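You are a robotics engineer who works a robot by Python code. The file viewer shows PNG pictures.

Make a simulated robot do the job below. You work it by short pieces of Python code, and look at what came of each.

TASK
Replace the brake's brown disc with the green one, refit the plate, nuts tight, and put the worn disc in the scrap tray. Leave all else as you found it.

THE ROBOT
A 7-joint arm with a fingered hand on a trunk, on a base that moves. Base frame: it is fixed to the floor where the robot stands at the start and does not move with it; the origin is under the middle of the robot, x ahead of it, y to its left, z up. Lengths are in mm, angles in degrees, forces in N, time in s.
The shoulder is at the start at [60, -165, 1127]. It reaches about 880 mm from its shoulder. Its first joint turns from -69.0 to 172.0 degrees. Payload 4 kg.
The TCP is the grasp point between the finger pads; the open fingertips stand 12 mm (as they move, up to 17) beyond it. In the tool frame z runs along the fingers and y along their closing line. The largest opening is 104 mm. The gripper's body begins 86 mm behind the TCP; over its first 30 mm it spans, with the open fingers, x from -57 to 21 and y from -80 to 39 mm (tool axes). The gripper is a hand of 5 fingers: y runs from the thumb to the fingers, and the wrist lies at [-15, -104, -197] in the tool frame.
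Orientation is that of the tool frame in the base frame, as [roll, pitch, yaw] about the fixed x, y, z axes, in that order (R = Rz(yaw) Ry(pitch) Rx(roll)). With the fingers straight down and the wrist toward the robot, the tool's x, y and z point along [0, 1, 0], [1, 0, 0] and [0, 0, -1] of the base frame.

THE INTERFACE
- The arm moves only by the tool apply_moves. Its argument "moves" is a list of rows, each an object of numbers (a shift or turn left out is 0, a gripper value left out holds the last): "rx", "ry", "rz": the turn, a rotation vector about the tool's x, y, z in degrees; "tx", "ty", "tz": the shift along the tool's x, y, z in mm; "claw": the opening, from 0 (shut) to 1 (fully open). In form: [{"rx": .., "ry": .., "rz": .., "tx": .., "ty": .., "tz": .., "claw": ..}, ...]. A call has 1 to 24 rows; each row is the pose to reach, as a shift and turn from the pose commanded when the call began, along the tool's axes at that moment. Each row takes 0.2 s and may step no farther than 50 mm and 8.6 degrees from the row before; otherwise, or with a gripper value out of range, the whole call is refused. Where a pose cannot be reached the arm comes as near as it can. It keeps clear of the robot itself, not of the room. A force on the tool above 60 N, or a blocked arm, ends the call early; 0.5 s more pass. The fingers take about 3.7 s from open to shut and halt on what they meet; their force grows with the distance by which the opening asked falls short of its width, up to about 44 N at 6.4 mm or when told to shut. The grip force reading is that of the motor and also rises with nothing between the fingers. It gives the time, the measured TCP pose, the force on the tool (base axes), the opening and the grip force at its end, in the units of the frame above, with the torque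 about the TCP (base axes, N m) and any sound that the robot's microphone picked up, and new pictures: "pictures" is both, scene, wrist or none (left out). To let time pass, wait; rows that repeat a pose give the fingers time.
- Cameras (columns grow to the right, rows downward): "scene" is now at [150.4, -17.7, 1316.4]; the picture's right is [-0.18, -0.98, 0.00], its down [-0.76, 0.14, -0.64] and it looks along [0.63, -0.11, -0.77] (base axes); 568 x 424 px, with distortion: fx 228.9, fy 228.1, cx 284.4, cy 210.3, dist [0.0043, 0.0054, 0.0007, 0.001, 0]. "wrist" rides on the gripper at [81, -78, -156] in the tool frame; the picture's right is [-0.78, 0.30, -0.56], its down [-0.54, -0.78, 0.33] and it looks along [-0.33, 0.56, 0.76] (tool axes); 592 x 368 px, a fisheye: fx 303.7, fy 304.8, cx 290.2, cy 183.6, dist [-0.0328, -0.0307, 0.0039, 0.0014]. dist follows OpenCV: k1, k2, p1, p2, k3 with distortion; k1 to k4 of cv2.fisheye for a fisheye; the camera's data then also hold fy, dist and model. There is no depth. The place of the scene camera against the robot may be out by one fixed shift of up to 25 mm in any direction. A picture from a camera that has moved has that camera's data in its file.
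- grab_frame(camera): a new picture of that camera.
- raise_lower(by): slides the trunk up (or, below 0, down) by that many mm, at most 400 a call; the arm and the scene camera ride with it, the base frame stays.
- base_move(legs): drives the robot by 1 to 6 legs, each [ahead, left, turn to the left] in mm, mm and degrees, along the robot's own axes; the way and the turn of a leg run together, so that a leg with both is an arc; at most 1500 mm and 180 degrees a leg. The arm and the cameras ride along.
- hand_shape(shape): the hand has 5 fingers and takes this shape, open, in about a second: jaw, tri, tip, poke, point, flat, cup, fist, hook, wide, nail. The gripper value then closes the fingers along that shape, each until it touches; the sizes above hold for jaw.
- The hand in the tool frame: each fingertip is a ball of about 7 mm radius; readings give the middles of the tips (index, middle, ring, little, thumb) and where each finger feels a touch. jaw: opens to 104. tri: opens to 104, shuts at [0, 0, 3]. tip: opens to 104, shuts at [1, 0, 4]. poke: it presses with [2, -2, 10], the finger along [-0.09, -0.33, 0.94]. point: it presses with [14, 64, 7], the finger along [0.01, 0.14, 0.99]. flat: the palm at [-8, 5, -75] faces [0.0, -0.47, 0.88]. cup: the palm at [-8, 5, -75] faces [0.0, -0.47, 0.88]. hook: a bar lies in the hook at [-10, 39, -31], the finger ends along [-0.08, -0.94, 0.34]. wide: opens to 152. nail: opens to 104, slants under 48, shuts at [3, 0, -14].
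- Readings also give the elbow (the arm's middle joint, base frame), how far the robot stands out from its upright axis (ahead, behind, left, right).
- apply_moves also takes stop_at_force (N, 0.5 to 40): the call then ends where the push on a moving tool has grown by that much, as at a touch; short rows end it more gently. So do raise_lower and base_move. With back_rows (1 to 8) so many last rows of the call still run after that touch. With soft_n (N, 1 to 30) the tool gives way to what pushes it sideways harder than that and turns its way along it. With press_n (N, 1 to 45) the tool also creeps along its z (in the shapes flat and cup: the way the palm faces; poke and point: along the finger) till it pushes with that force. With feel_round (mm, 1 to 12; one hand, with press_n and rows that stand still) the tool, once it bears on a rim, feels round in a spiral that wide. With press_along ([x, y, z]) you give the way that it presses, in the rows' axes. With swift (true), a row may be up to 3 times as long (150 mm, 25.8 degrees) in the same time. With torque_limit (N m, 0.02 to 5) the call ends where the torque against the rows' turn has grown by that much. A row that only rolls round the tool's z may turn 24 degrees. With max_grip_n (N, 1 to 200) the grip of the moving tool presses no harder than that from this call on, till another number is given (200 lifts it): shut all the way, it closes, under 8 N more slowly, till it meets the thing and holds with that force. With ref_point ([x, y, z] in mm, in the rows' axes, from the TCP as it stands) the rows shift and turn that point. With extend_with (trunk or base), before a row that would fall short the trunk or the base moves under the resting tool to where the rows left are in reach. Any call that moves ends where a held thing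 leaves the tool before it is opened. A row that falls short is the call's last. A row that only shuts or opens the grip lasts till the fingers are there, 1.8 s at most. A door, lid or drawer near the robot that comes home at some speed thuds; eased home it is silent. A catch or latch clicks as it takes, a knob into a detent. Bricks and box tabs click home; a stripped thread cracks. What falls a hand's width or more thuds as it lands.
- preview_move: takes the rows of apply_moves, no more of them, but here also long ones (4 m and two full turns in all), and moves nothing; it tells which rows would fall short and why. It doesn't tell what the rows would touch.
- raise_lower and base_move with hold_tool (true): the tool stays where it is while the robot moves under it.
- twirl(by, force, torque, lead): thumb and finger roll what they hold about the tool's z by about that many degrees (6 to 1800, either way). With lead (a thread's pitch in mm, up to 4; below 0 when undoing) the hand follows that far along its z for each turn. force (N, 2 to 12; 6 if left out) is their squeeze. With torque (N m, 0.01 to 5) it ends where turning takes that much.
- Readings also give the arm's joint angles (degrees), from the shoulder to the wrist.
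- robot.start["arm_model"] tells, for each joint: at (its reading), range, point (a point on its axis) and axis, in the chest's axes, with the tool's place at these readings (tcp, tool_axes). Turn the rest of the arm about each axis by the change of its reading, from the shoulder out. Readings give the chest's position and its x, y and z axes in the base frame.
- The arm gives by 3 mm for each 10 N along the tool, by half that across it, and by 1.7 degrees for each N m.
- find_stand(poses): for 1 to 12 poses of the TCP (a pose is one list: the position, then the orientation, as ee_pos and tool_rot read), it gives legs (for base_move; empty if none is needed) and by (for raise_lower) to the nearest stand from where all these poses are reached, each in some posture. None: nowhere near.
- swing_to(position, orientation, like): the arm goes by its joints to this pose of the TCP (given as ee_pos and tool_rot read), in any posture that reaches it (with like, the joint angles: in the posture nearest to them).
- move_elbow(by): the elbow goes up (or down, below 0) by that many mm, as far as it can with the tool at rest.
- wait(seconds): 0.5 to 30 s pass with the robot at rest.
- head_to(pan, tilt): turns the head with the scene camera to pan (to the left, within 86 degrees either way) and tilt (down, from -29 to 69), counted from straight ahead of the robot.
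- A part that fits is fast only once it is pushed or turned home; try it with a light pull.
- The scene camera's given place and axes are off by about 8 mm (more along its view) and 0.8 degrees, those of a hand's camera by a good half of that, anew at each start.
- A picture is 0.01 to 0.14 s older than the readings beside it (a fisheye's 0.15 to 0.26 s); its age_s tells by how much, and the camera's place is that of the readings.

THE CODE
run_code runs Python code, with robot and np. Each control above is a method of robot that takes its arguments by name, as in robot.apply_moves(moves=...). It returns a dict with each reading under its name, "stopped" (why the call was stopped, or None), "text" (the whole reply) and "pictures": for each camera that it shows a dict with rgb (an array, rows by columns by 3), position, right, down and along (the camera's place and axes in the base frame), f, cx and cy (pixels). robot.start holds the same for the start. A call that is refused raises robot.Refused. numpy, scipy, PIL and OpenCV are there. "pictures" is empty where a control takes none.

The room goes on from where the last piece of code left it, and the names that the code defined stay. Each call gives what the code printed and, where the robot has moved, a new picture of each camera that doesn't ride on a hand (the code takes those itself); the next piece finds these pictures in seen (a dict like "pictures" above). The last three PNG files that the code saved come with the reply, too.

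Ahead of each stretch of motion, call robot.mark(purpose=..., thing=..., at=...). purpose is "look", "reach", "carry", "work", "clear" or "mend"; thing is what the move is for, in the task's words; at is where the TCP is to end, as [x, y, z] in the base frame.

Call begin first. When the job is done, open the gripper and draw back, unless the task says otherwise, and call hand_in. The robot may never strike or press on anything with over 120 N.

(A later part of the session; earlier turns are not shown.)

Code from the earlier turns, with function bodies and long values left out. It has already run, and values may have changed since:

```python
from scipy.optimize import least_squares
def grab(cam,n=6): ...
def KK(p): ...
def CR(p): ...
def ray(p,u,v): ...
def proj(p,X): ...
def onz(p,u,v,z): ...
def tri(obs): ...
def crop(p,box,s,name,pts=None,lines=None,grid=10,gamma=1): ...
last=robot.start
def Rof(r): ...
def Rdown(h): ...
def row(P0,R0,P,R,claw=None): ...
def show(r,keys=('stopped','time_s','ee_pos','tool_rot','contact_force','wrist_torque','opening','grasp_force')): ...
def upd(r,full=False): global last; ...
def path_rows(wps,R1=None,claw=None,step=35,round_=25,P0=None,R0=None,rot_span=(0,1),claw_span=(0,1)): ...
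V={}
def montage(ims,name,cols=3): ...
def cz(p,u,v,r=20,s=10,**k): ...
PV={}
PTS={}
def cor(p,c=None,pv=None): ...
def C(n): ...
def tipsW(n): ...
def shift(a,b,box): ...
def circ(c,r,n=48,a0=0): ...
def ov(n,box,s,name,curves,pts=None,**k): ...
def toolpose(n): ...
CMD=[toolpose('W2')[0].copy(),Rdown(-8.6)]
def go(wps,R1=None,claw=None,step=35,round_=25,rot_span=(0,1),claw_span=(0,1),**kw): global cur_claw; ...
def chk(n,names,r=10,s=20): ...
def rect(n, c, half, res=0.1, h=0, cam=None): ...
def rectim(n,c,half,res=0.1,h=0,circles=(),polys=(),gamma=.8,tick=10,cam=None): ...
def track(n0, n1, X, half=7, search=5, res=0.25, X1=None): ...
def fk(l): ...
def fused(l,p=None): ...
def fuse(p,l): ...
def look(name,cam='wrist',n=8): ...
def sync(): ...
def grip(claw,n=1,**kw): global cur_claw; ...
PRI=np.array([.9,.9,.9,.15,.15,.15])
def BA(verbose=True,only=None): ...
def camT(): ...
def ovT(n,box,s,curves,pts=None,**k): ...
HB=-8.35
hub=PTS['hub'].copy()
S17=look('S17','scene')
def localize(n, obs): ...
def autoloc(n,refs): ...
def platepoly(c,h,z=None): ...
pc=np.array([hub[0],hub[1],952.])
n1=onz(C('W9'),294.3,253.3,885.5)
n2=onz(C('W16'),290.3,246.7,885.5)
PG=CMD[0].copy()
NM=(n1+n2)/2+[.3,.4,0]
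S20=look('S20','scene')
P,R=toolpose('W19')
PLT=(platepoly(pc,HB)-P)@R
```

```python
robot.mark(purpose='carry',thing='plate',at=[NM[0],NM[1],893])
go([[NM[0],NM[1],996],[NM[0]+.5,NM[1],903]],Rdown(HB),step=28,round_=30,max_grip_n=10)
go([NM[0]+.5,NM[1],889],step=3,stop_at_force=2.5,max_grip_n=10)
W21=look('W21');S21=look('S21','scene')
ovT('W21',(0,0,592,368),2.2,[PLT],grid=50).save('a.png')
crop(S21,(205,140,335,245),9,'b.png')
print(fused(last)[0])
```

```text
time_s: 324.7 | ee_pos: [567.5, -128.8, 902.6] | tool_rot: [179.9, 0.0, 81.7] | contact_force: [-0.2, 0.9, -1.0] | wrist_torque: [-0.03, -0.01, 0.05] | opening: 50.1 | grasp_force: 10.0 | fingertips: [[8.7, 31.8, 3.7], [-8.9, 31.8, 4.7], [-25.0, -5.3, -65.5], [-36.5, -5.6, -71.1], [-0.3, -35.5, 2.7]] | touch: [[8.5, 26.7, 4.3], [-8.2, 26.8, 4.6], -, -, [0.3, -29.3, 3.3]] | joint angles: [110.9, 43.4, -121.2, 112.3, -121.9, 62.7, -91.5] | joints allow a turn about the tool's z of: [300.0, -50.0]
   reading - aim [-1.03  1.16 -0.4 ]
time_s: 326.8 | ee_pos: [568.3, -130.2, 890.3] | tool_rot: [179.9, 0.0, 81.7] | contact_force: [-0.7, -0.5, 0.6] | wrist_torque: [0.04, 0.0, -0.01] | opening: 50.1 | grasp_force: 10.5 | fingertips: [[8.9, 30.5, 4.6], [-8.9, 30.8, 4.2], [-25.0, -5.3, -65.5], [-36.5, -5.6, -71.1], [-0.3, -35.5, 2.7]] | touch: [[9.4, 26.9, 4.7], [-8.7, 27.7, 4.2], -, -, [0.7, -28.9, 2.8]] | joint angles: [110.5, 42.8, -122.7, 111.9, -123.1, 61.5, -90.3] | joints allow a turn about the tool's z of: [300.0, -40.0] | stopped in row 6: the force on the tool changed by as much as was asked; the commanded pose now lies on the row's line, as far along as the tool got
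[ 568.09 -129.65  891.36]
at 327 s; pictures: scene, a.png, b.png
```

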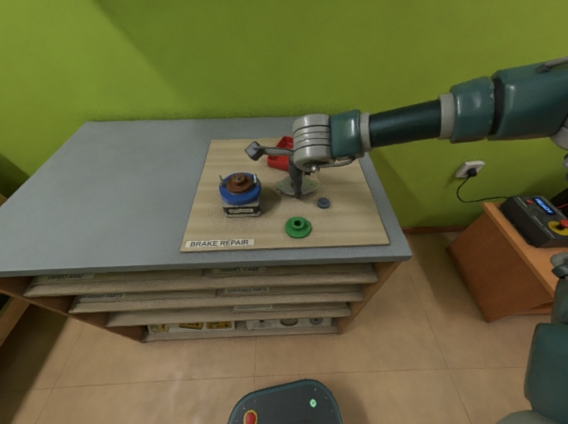

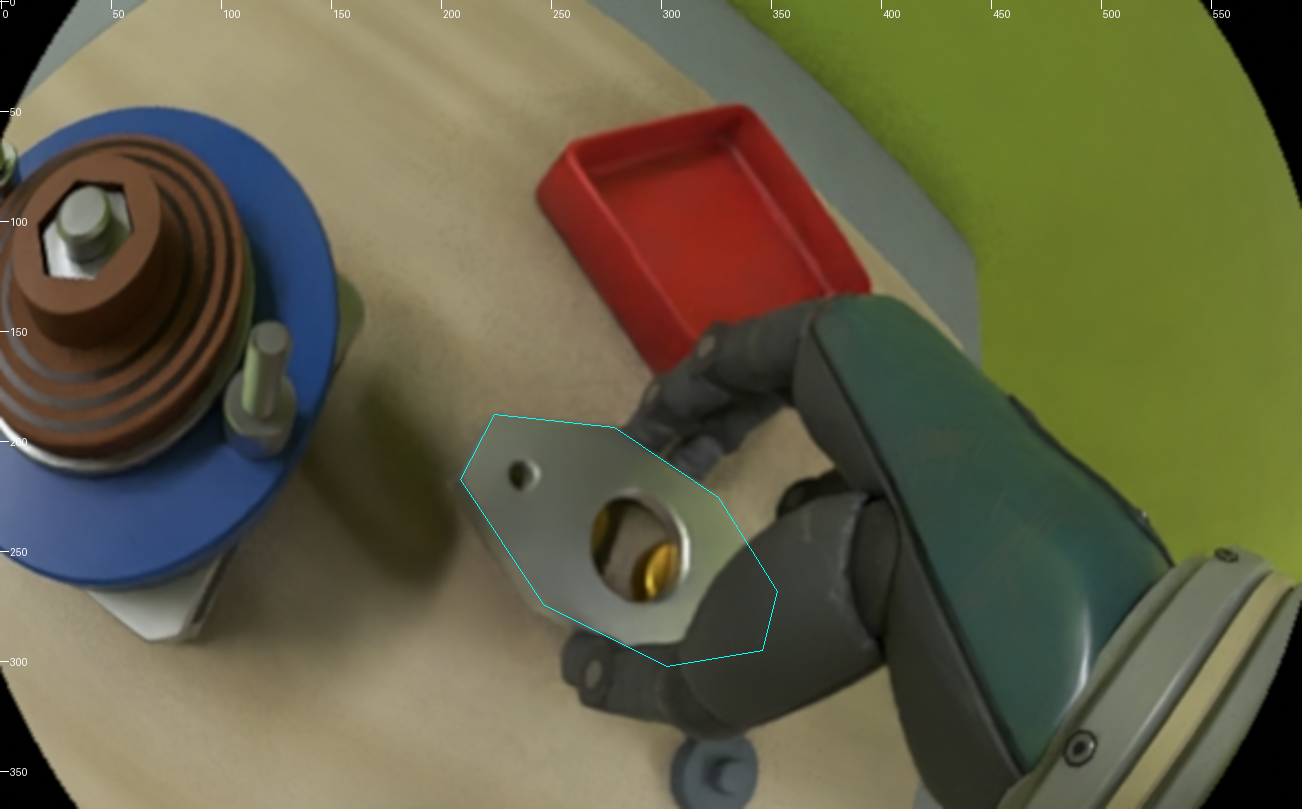

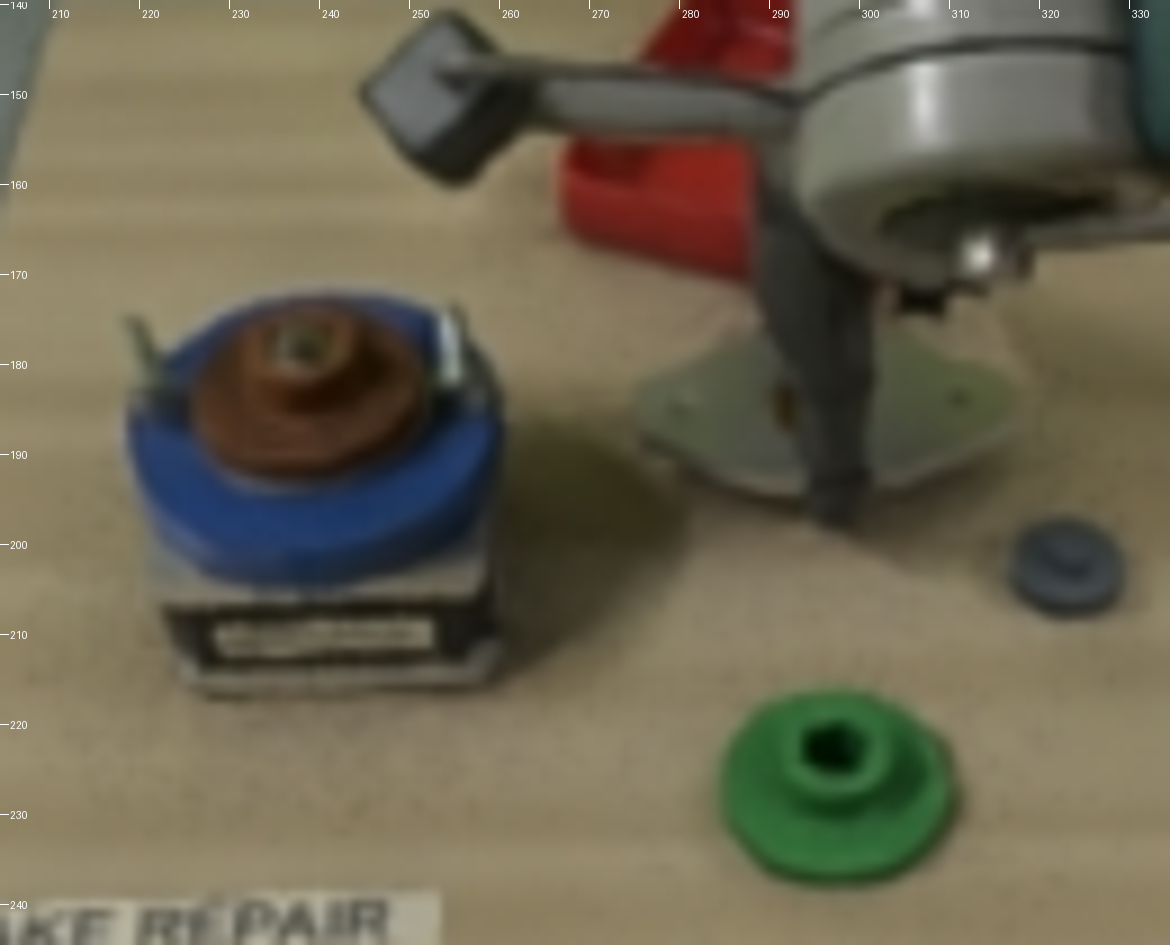

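```python
robot.mark(purpose='clear',thing='plate',at=[NM[0],NM[1],891])
grip(0.69,1)
W22=look('W22')
autoloc('W22',[('W16','hub',12),('W16','studR',4),('W16','grey',7),('W7','grey',8)])
hx=lambda z:np.array([hub[0],hub[1],z])
sR=lambda z:np.array([*PTS['studR'][:2],z])
cv=[circ(hx(956),14),circ(hx(943),14),circ(hx(943),28),circ(hx(936),28),circ(hx(960),4),circ(sR(944),6)]
ov('W22',(0,40,180,280),5,'a.png',cv,gamma=.7)
ovT('W22',(170,150,370,350),5,[PLT]).save('b.png')
```

```text
time_s: 328.3 | ee_pos: [568.2, -130.0, 890.5] | tool_rot: [179.9, 0.0, 81.7] | contact_force: [-0.7, -0.1, 0.7] | mean force: [-0.08, 0.24, -0.04] | wrist_torque: [0.02, 0.01, 0.03] | opening: 72.2 | grasp_force: 0.1 | fingertips: [[8.7, 43.3, 4.2], [-7.3, 43.2, 3.6], [-24.8, -7.2, -58.1], [-36.9, -6.9, -63.0], [-0.1, -44.4, 3.6]] | touch: [-, [-12.9, 60.3, -6.4], -, -, -] | joint angles: [110.5, 42.8, -122.7, 111.9, -123.2, 61.5, -90.2] | joints allow a turn about the tool's z of: [300.0, -40.0]
   [548.54   9.88 955.98] [0.8 1.4 0. ] 0.735
   [542.58 -29.29 966.6 ] [-2.4 -1.4  0. ] 0.626
   [ 507.73 -184.42  884.59] [-4.6 -1.2  0. ] 0.806
   [ 507.73 -184.42  884.59] [ 0.2 -1.2  0. ] 0.922
W22 pv [-0.13  0.41 -0.37  0.06  0.01 -0.01] res [-0.16  0.01] tool [ 567.93 -129.17  891.01]
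at 328 s; pictures: scene, a.png, b.png
```

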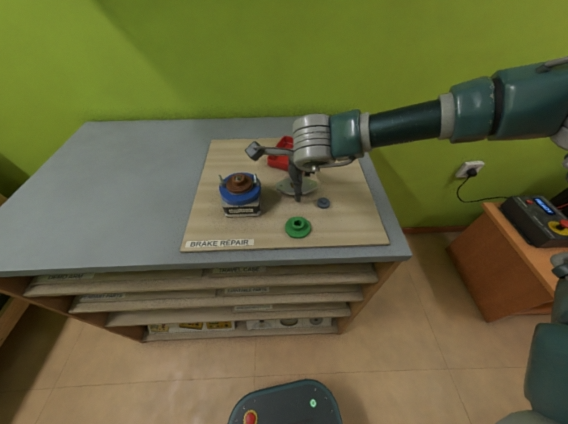

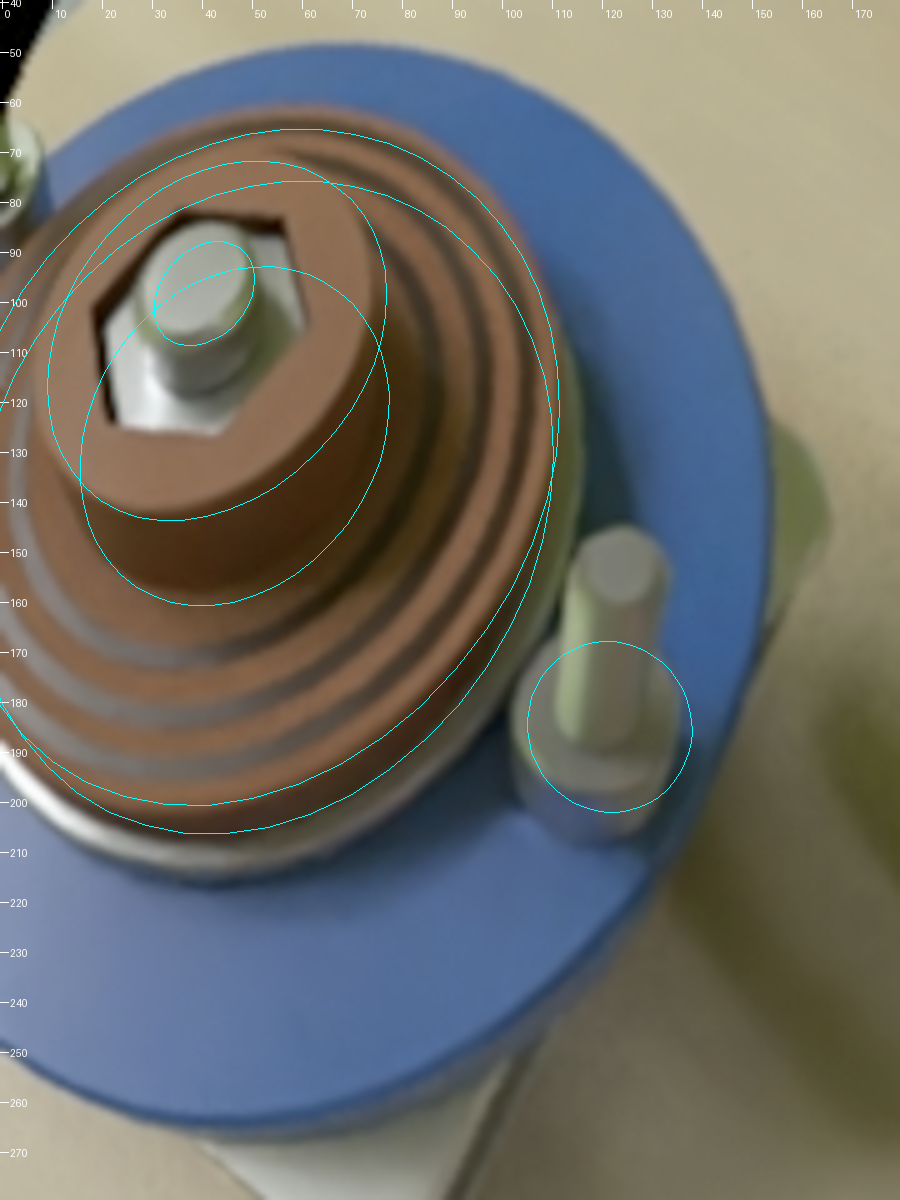

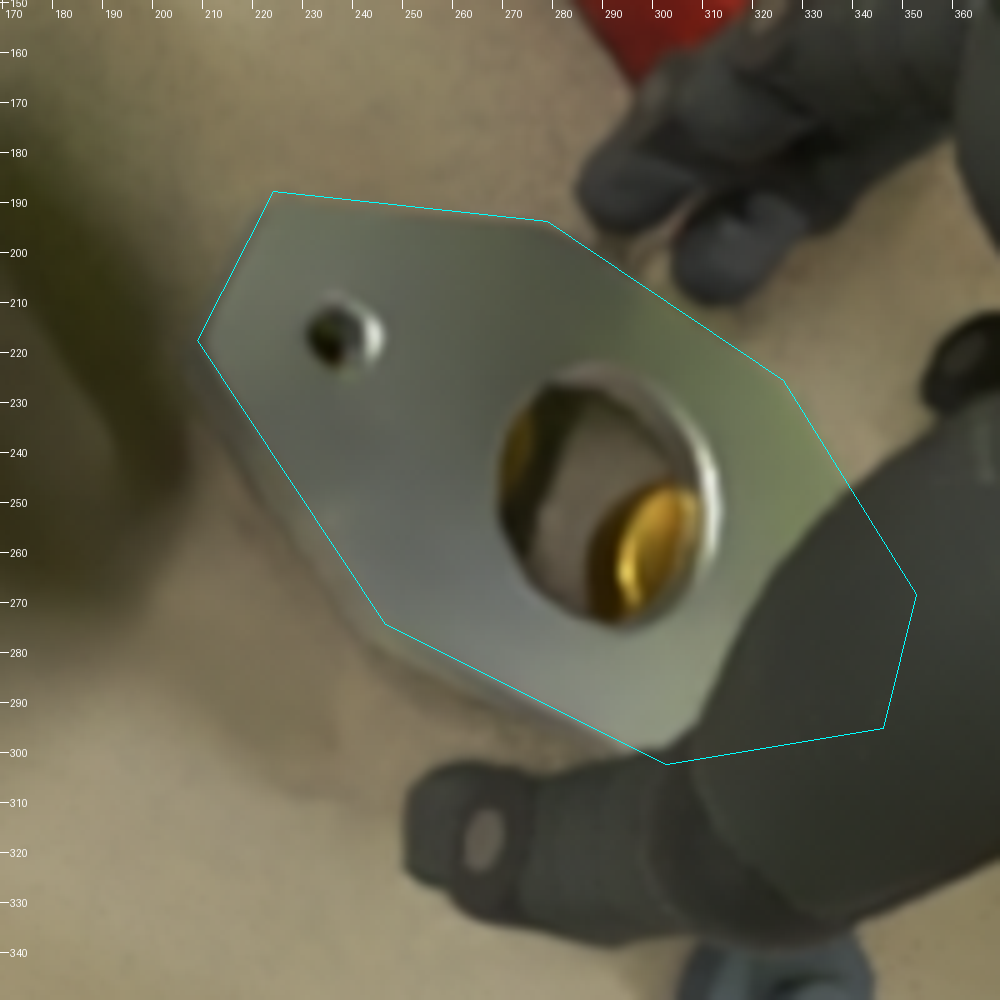

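```python
print('tray shift px',shift(W21,W22,(240,40,390,130)),'brake shift px',shift(W21,W22,(20,50,170,280)))
sync()
robot.mark(purpose='reach',thing='brown disc',at=[hub[0],hub[1],956.5])
p=CMD[0].copy()
wps=[[p[0]-1,p[1],985],[hub[0],hub[1]-25,1010],[hub[0],hub[1],985]]
rows=path_rows(wps,Rdown(HB),None,32,35,P0=CMD[0],R0=CMD[1]);n=len(rows)
for k,r in enumerate(rows): r['claw']=float(np.interp(k,[0,2,n-1],[.64,.64,.42]))
upd(robot.apply_moves(moves=rows));cur_claw=.42;CMD[0]=np.array(wps[-1]);CMD[1]=Rdown(HB)
W23=look('W23');S23=look('S23','scene')
autoloc('W23',[('W17','hub',11),('W10','NL',12),('W10','FL',20)])
ov('W23',(170,150,370,350),5,'a.png',cv,gamma=.7,pts=[PTS['studL'],PTS['studR']]+[PTS['h%d'%i] for i in range(6)])
montage([crop(V[n],(255,125,335,215),7,None) for n in ('S17','S23')],'b.png',2)
print('tray',shift(S17,S23,(265,132,322,176)),'green',shift(S17,S23,(280,210,320,250)))
```

```text
tray shift px [0.58 0.13] brake shift px [ 0.96 -0.25]
time_s: 330.8 | ee_pos: [547.4, 8.7, 985.0] | tool_rot: [-180.0, 0.0, 81.7] | contact_force: [-0.5, 0.3, 0.7] | wrist_torque: [-0.04, 0.0, 0.01] | opening: 43.9 | grasp_force: 0.0 | fingertips: [[8.1, 28.7, 3.9], [-8.8, 29.8, 4.3], [-25.2, -6.8, -55.7], [-37.3, -8.3, -62.2], [0.2, -28.7, 3.0]] | joint angles: [118.1, 23.3, -113.0, 107.8, -107.0, 72.9, -83.9] | joints allow a turn about the tool's z of: [290.0, -60.0]
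   [548.54   9.88 955.98] [-0.6  0.4  0. ] 0.849
   [439.63 157.4  869.34] [-0.2  0.2  0. ] 0.986
   [854.62  94.41 869.34] [-1.   0.4  0. ] 0.986
W23 pv [ 0.06 -0.14  0.15 -0.02 -0.03 -0.01] res [ 0.01  0.02  0.11 -0.07] tool [548.12   9.07 985.43]
tray [ 0.28 -0.42] green [0.27 0.1 ]
at 331 s; pictures: scene, a.png, b.png
```

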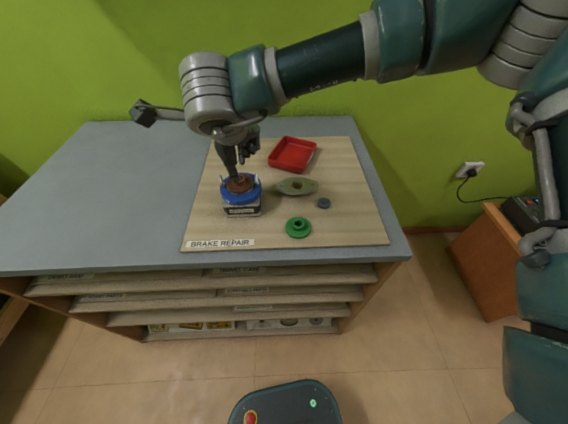

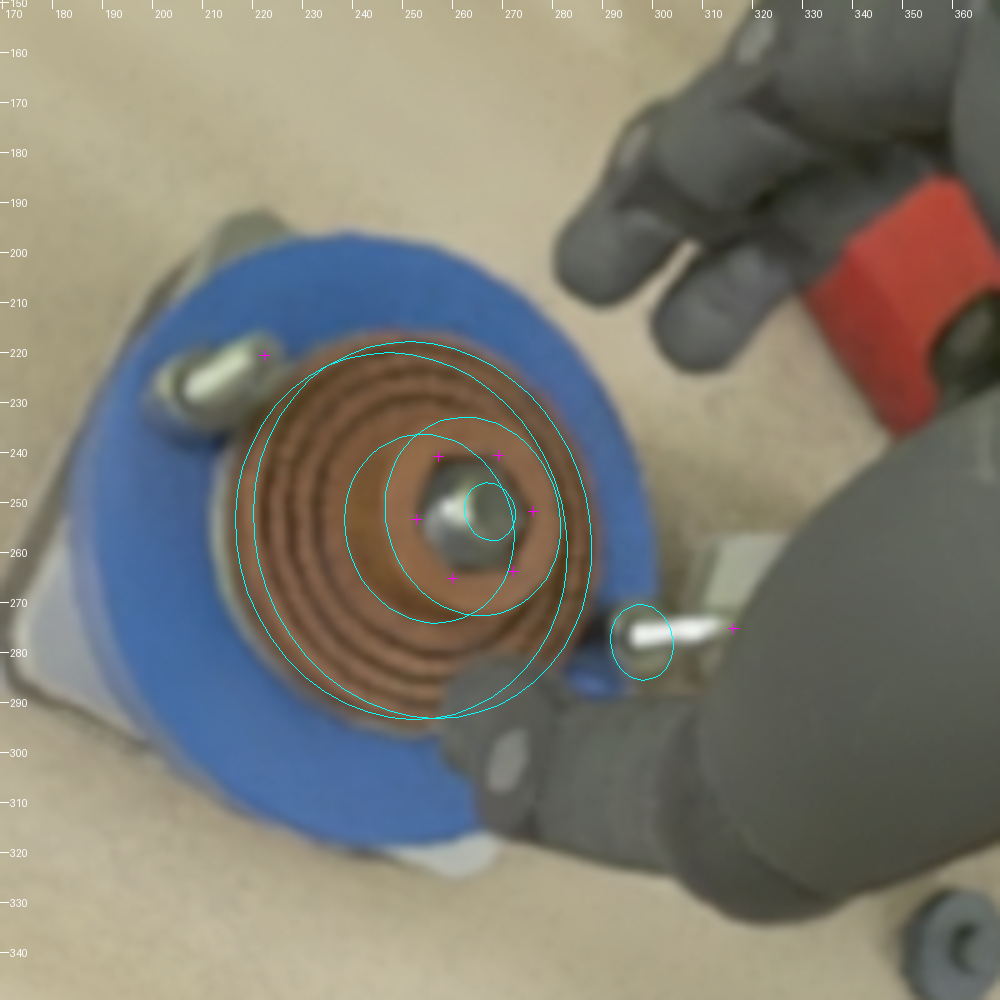

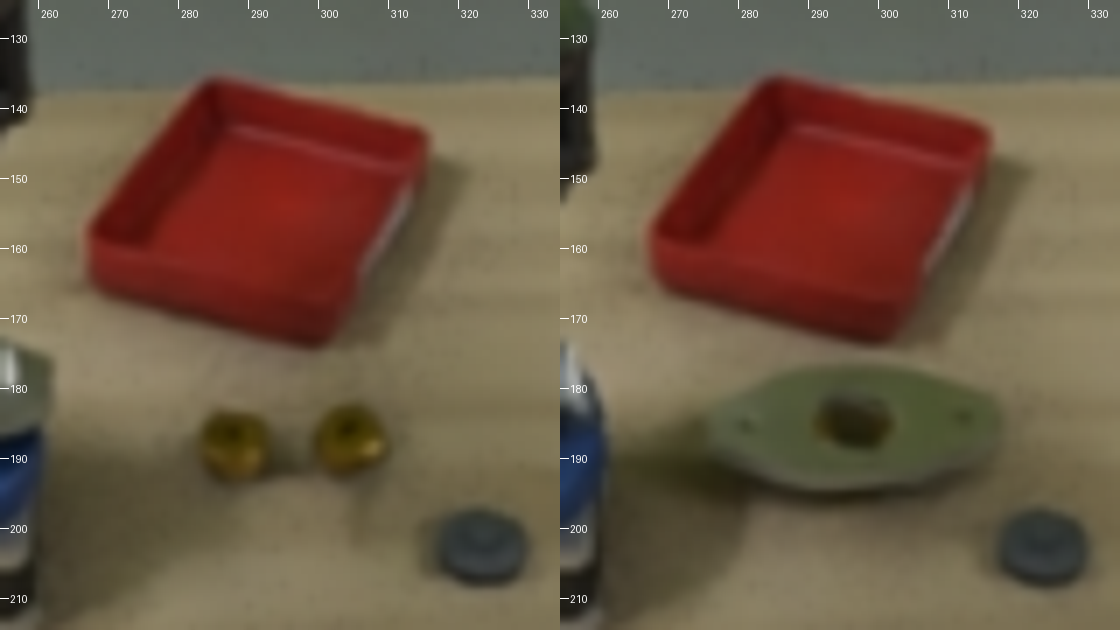

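```python
CMD[0]=toolpose('W23')[0].copy()
robot.mark(purpose='reach',thing='brown disc',at=[hub[0],hub[1],956.5])
go([hub[0]-1,hub[1],956.5],claw=.39,step=8,stop_at_force=3)
grip(0,2,max_grip_n=8)
W24=look('W24')
autoloc('W24',[('W19','hub',11),('W10','NL',12),('W10','FL',20),('W19','studL',3.5)])
ov('W24',(170,150,370,350),5,'a.png',cv[:3],gamma=.7,pts=[PTS['studL'],PTS['studR']]+[PTS['h%d'%i] for i in range(6)])
```

```text
time_s: 332.9 | ee_pos: [549.9, 10.6, 957.7] | tool_rot: [179.8, 0.0, 81.7] | contact_force: [-1.0, 0.8, 0.7] | wrist_torque: [-0.04, -0.04, -0.06] | opening: 40.8 | grasp_force: 0.1 | fingertips: [[9.4, 26.8, 3.7], [-8.4, 26.6, 3.2], [-24.7, -6.7, -55.4], [-36.3, -8.9, -61.5], [0.2, -28.7, 3.0]] | touch: [-, [-12.3, 25.0, 11.0], -, -, -] | joint angles: [115.3, 22.7, -114.6, 108.1, -110.6, 71.7, -81.3] | joints allow a turn about the tool's z of: [290.0, -60.0] | stopped in row 5: the force on the tool changed by as much as was asked; the commanded pose now lies on the row's line, as far along as the tool got
time_s: 334.8 | ee_pos: [549.5, 9.7, 957.5] | tool_rot: [179.9, -0.1, 81.7] | contact_force: [-0.4, 0.0, 1.5] | mean force: [-0.37, 0.06, 2.66] | wrist_torque: [0.01, 0.05, 0.03] | opening: 20.2 | grasp_force: 8.2 | fingertips: [[9.4, 16.1, 3.5], [-9.4, 16.1, 4.8], [-25.4, -6.7, -62.1], [-35.4, -7.6, -67.3], [-0.3, -20.0, 2.9]] | touch: [[5.5, 12.1, 3.2], [-5.7, 11.8, 4.2], -, -, [0.9, -17.1, 4.8]] | joint angles: [115.4, 22.7, -114.5, 108.0, -110.5, 71.6, -81.5] | joints allow a turn about the tool's z of: [290.0, -60.0]
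   [548.54   9.88 955.98] [ 0.2 -0.6  0. ] 0.921
   [439.63 157.4  869.34] [-0.2 -0.2  0. ] 0.987
   [854.62  94.41 869.34] [0.4 0.4 0. ] 0.983
   [554.09  48.78 966.59] [-0.2 -0.   0. ] 0.895
W24 pv [ 0.19  0.07 -0.2   0.02  0.01 -0.05] res [-0.54  0.1  -0.04  0.02  0.13  0.14  0.34 -0.17] tool [549.63  10.52 958.12]
at 335 s; pictures: scene, a.png
```

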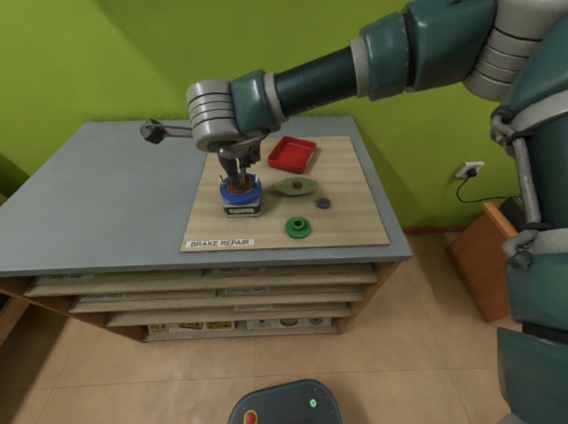

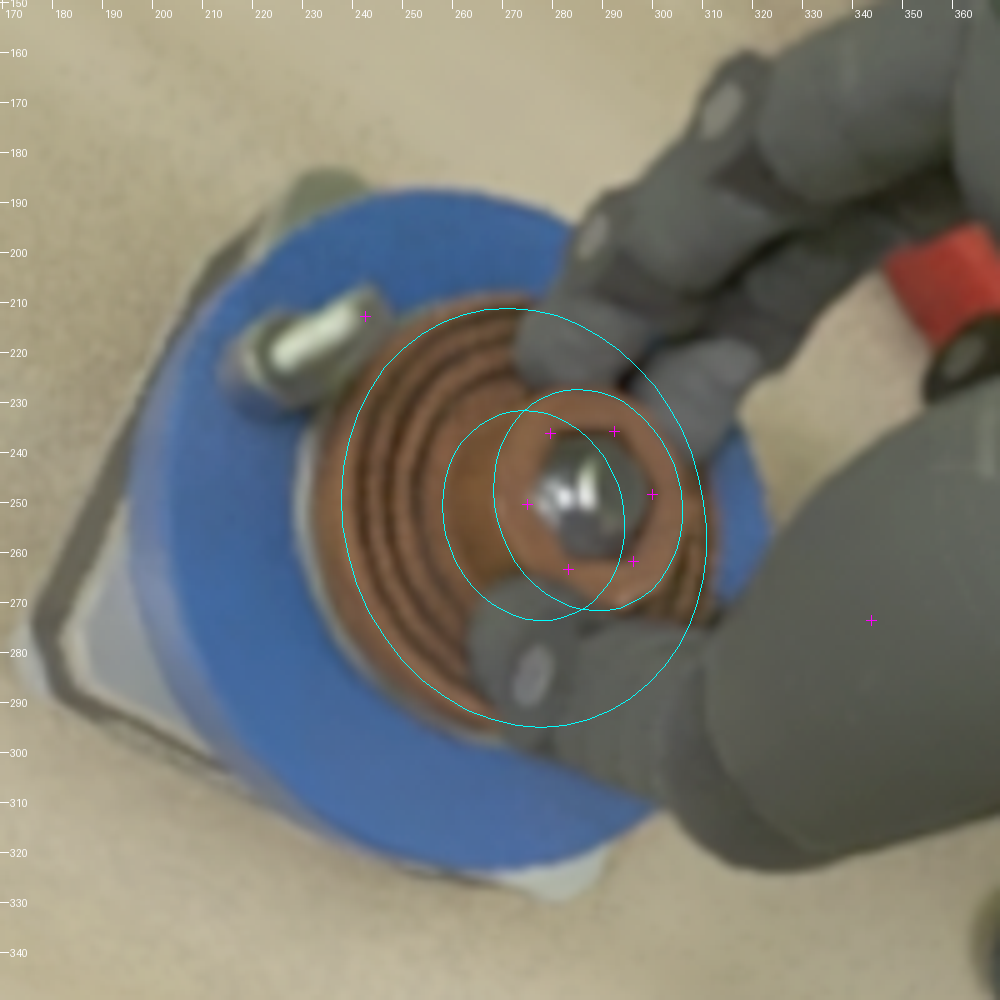

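```python
CMD[0]=toolpose('W24')[0].copy();CMD[1]=Rdown(HB);DG=CMD[0].copy()
s23=C('S23')
rim=np.array([onz(s23,*q,899) for q in [(267,158.3),(284,134.3),(316.5,142.3),(302.5,166.7)]]);print(rim,rim.mean(0))
flo=np.array([onz(s23,*q,870) for q in [(268,165.7),(286,142),(314.5,149.7),(301.3,174.3)]]);print(flo,flo.mean(0))
TR=(rim.mean(0)+flo.mean(0))/2
robot.mark(purpose='carry',thing='brown disc',at=[TR[0],TR[1],893])
go(DG+[0,0,42],step=6,stop_at_force=8,max_grip_n=8)
W25=look('W25');S25=look('S25','scene')
montage([crop(V[n],(180,170,340,330),4,None,grid=20,gamma=.7) for n in ('W24','W25')],'a.png',2)
crop(S25,(205,140,280,225),10,'b.png',gamma=.7)
ov('W22',(220,30,420,190),5,'c.png',[np.r_[rim,rim[:1]],np.r_[flo,flo[:1]]])
```

```text
[[ 680.29  -69.78  899.  ]
 [ 789.69 -139.29  899.  ]
 [ 728.3  -228.13  899.  ]
 [ 625.75 -159.7   899.  ]] [ 706.01 -149.22  899.  ]
[[ 682.7   -71.28  870.  ]
 [ 789.57 -145.8   870.  ]
 [ 731.71 -225.8   870.  ]
 [ 627.65 -158.43  870.  ]] [ 707.91 -150.33  870.  ]
time_s: 337.2 | ee_pos: [548.2, 10.2, 1000.4] | tool_rot: [179.9, 0.0, 81.2] | contact_force: [0.5, 0.1, -0.3] | wrist_torque: [0.0, 0.01, 0.0] | opening: 20.2 | grasp_force: 8.1 | fingertips: [[9.4, 16.1, 3.5], [-9.4, 16.1, 4.8], [-24.8, -4.7, -65.1], [-37.7, -6.1, -69.0], [-0.3, -20.0, 2.9]] | touch: [[6.3, 12.0, 4.7], [-6.3, 11.8, 3.8], -, -, [1.1, -14.8, 4.5]] | joint angles: [118.9, 23.3, -111.6, 107.0, -105.4, 74.2, -85.0] | joints allow a turn about the tool's z of: [290.0, -60.0]
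   reading - aim [-1.43 -0.32  0.28]
at 337 s; pictures: scene, a.png, b.png, c.png
```

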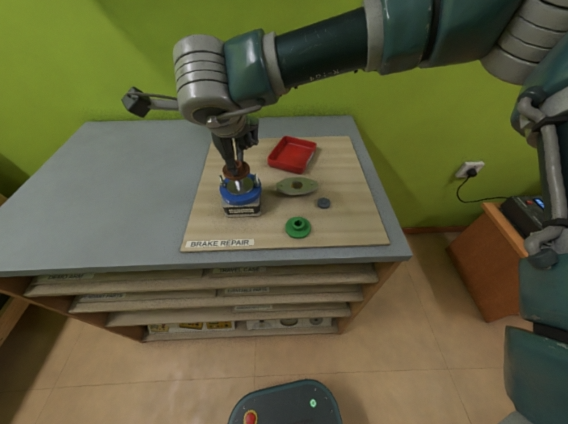

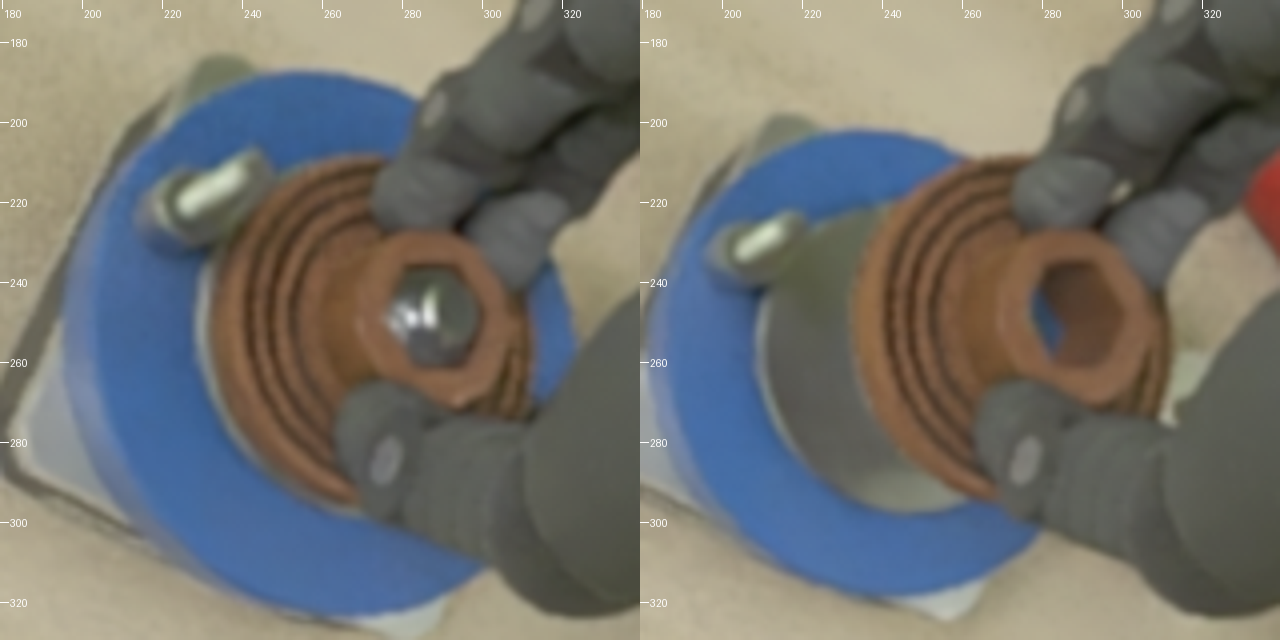

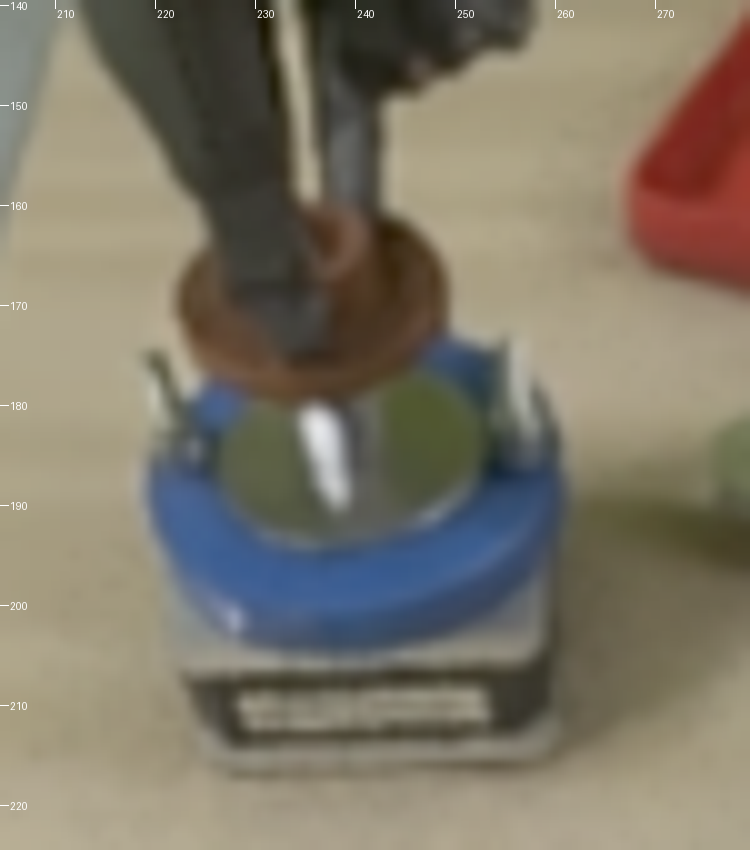

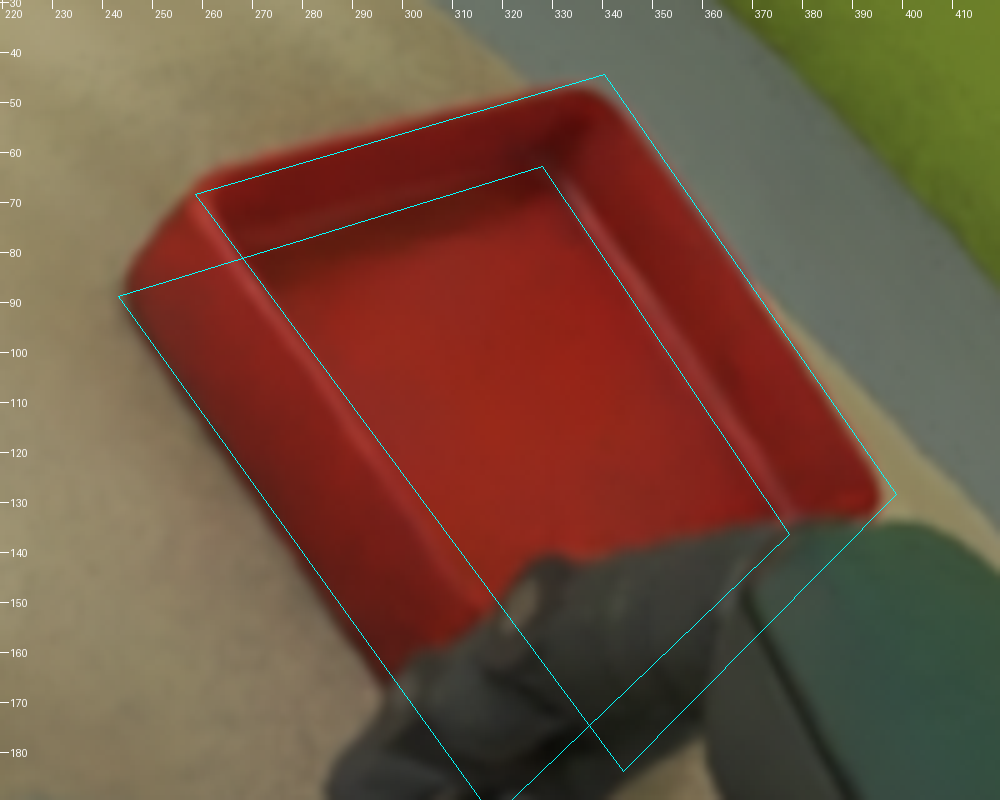

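```python
robot.mark(purpose='carry',thing='brown disc',at=[707,-150,893])
go([[700,-143,1000],[707,-150,906]],Rdown(-22),step=30,round_=45,rot_span=(0,.75),max_grip_n=8)
go([707,-150,887],step=4,stop_at_force=2.5,max_grip_n=8)
W26=look('W26');S26=look('S26','scene')
crop(W26,(0,0,592,368),2.2,'a.png',grid=50,pts=proj(C('W26'),list(PTS.values())))
crop(S26,(205,125,335,245),8,'b.png')
```

```text
time_s: 340.3 | ee_pos: [704.5, -149.8, 902.7] | tool_rot: [180.0, -0.1, 67.7] | contact_force: [-0.6, 0.5, -1.5] | wrist_torque: [0.0, 0.01, 0.0] | opening: 20.2 | grasp_force: 8.4 | fingertips: [[9.4, 16.1, 3.5], [-8.4, 16.5, 4.2], [-25.1, -4.2, -64.8], [-37.7, -6.1, -69.0], [-0.3, -20.0, 2.9]] | touch: [[5.7, 12.4, 4.2], [-5.9, 12.2, 4.4], -, -, [0.0, -14.8, 3.0]] | joint angles: [104.4, 29.1, -118.7, 77.3, -111.0, 60.7, -99.4] | joints allow a turn about the tool's z of: [70.0, -40.0]
   reading - aim [-2.5  0.2 -3.3]
time_s: 341.9 | ee_pos: [703.9, -150.4, 893.6] | tool_rot: [-179.9, -0.1, 67.7] | contact_force: [0.5, 0.1, 0.2] | wrist_torque: [-0.02, 0.0, 0.04] | opening: 20.3 | grasp_force: 7.8 | fingertips: [[9.4, 16.1, 3.5], [-8.4, 16.5, 4.2], [-25.1, -4.2, -64.8], [-37.7, -6.1, -69.0], [-0.3, -20.0, 2.9]] | touch: [[5.5, 12.1, 3.0], [-6.1, 11.8, 4.4], -, -, [-0.3, -15.6, 4.3]] | joint angles: [103.5, 29.1, -118.9, 77.3, -111.9, 60.1, -98.6] | joints allow a turn about the tool's z of: [80.0, -40.0] | stopped in row 5: the force on the tool changed by as much as was asked; the commanded pose now lies on the row's line, as far along as the tool got
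at 342 s; pictures: scene, a.png, b.png
```

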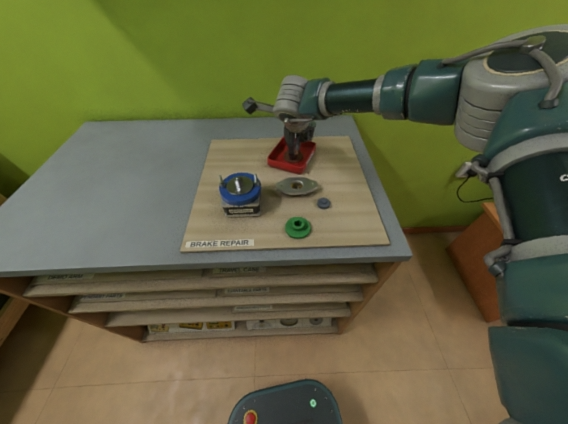

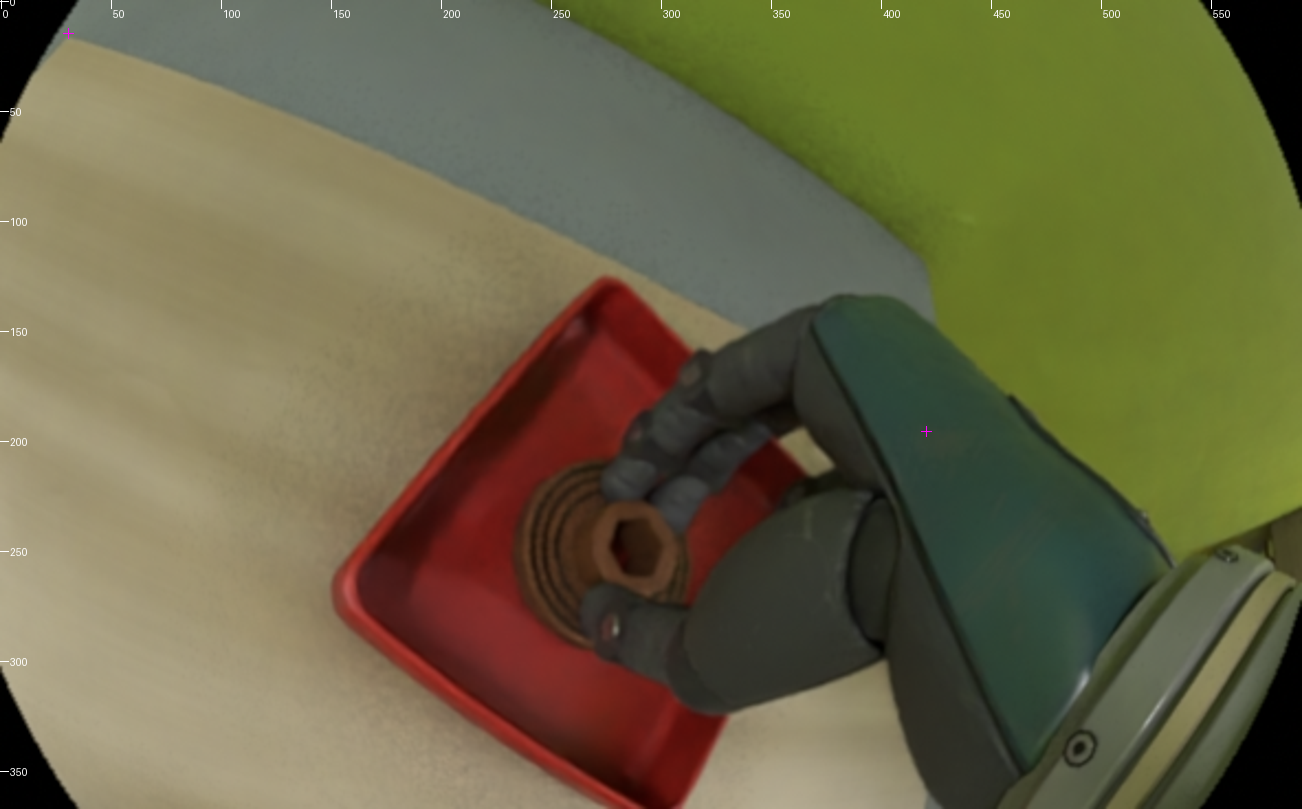

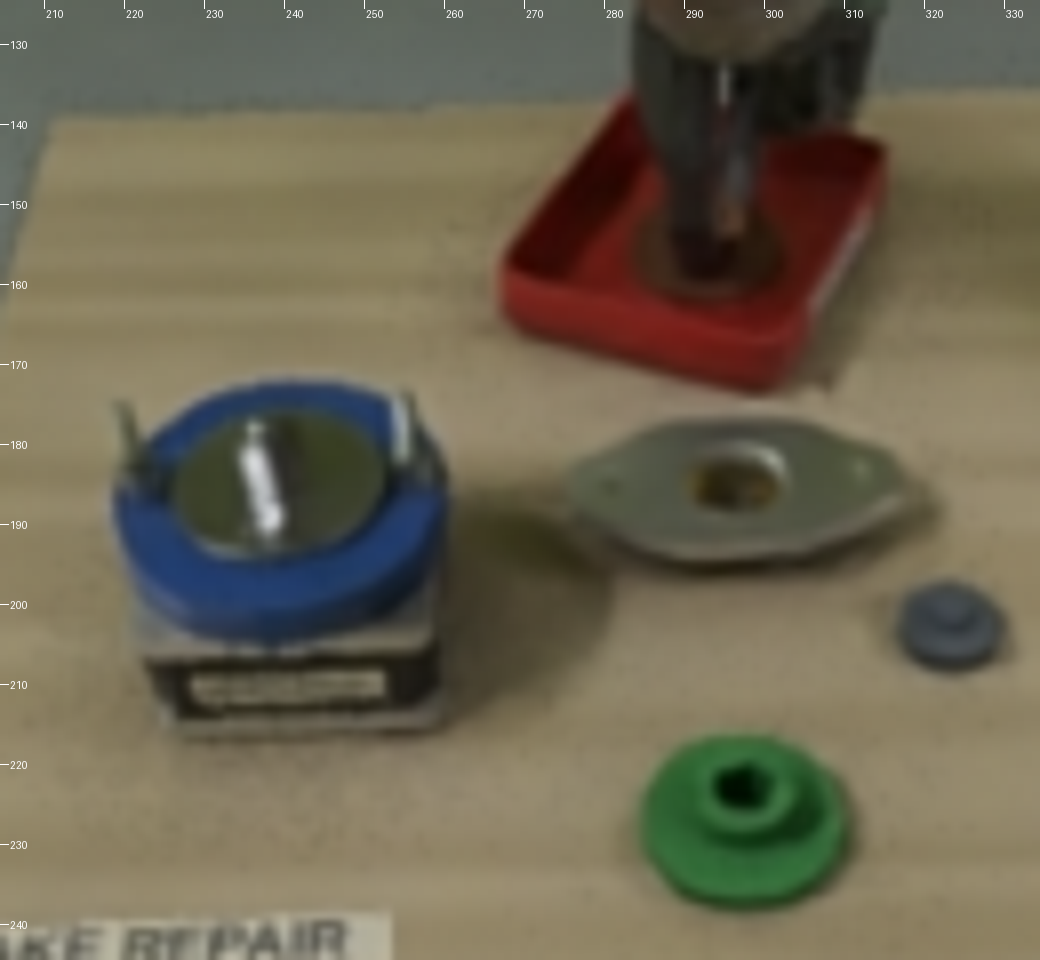

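```python
robot.mark(purpose='clear',thing='brown disc',at=[704,-150,894])
grip(0.40,1)
sync()
G=onz(C('S26'),297.4,222.8,890);print(G)
robot.mark(purpose='reach',thing='green disc',at=[G[0],G[1],891])
p=CMD[0].copy()
go([[p[0],p[1],965],[G[0]+10,G[1],965],[G[0],G[1],916]],Rdown(HB),step=38,round_=38,rot_span=(.2,.85))
W28=look('W28',n=12);S28=look('S28','scene')
crop(W28,(0,0,592,368),2.2,'a.png',grid=50,pts=proj(C('W28'),[PTS[k] for k in ('studL','studR','hub','grey','FR','FL')]+[G]))
rectim('W28',G,35,.08,0,circles=[(G,14)]).save('b.png')
```

```text
time_s: 343.6 | ee_pos: [703.8, -150.4, 893.8] | tool_rot: [180.0, -0.1, 67.7] | contact_force: [0.3, 0.2, 1.9] | mean force: [0.01, -0.03, -0.12] | wrist_torque: [-0.02, -0.02, 0.02] | opening: 40.3 | grasp_force: 0.0 | fingertips: [[10.0, 28.0, 4.6], [-9.2, 28.4, 4.0], [-25.2, -6.8, -56.1], [-37.6, -7.9, -63.2], [0.1, -29.0, 3.3]] | joint angles: [103.5, 29.1, -118.9, 77.3, -112.0, 60.1, -98.6] | joints allow a turn about the tool's z of: [80.0, -40.0]
[ 449.87 -106.45  890.  ]
time_s: 346.4 | ee_pos: [450.3, -105.8, 914.5] | tool_rot: [179.7, -0.1, 81.5] | contact_force: [-0.8, -0.3, -0.1] | wrist_torque: [0.01, 0.0, 0.02] | opening: 40.5 | grasp_force: 0.1 | fingertips: [[10.0, 28.0, 4.6], [-9.2, 28.4, 4.0], [-24.9, -6.5, -56.1], [-35.9, -8.2, -62.2], [0.1, -29.0, 3.3]] | joint angles: [114.8, 46.6, -120.5, 135.2, -125.1, 75.3, -76.0] | joints allow a turn about the tool's z of: [290.0, -60.0]
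   reading - aim [ 0.43  0.65 -1.5 ]
at 346 s; pictures: scene, a.png, b.png
```

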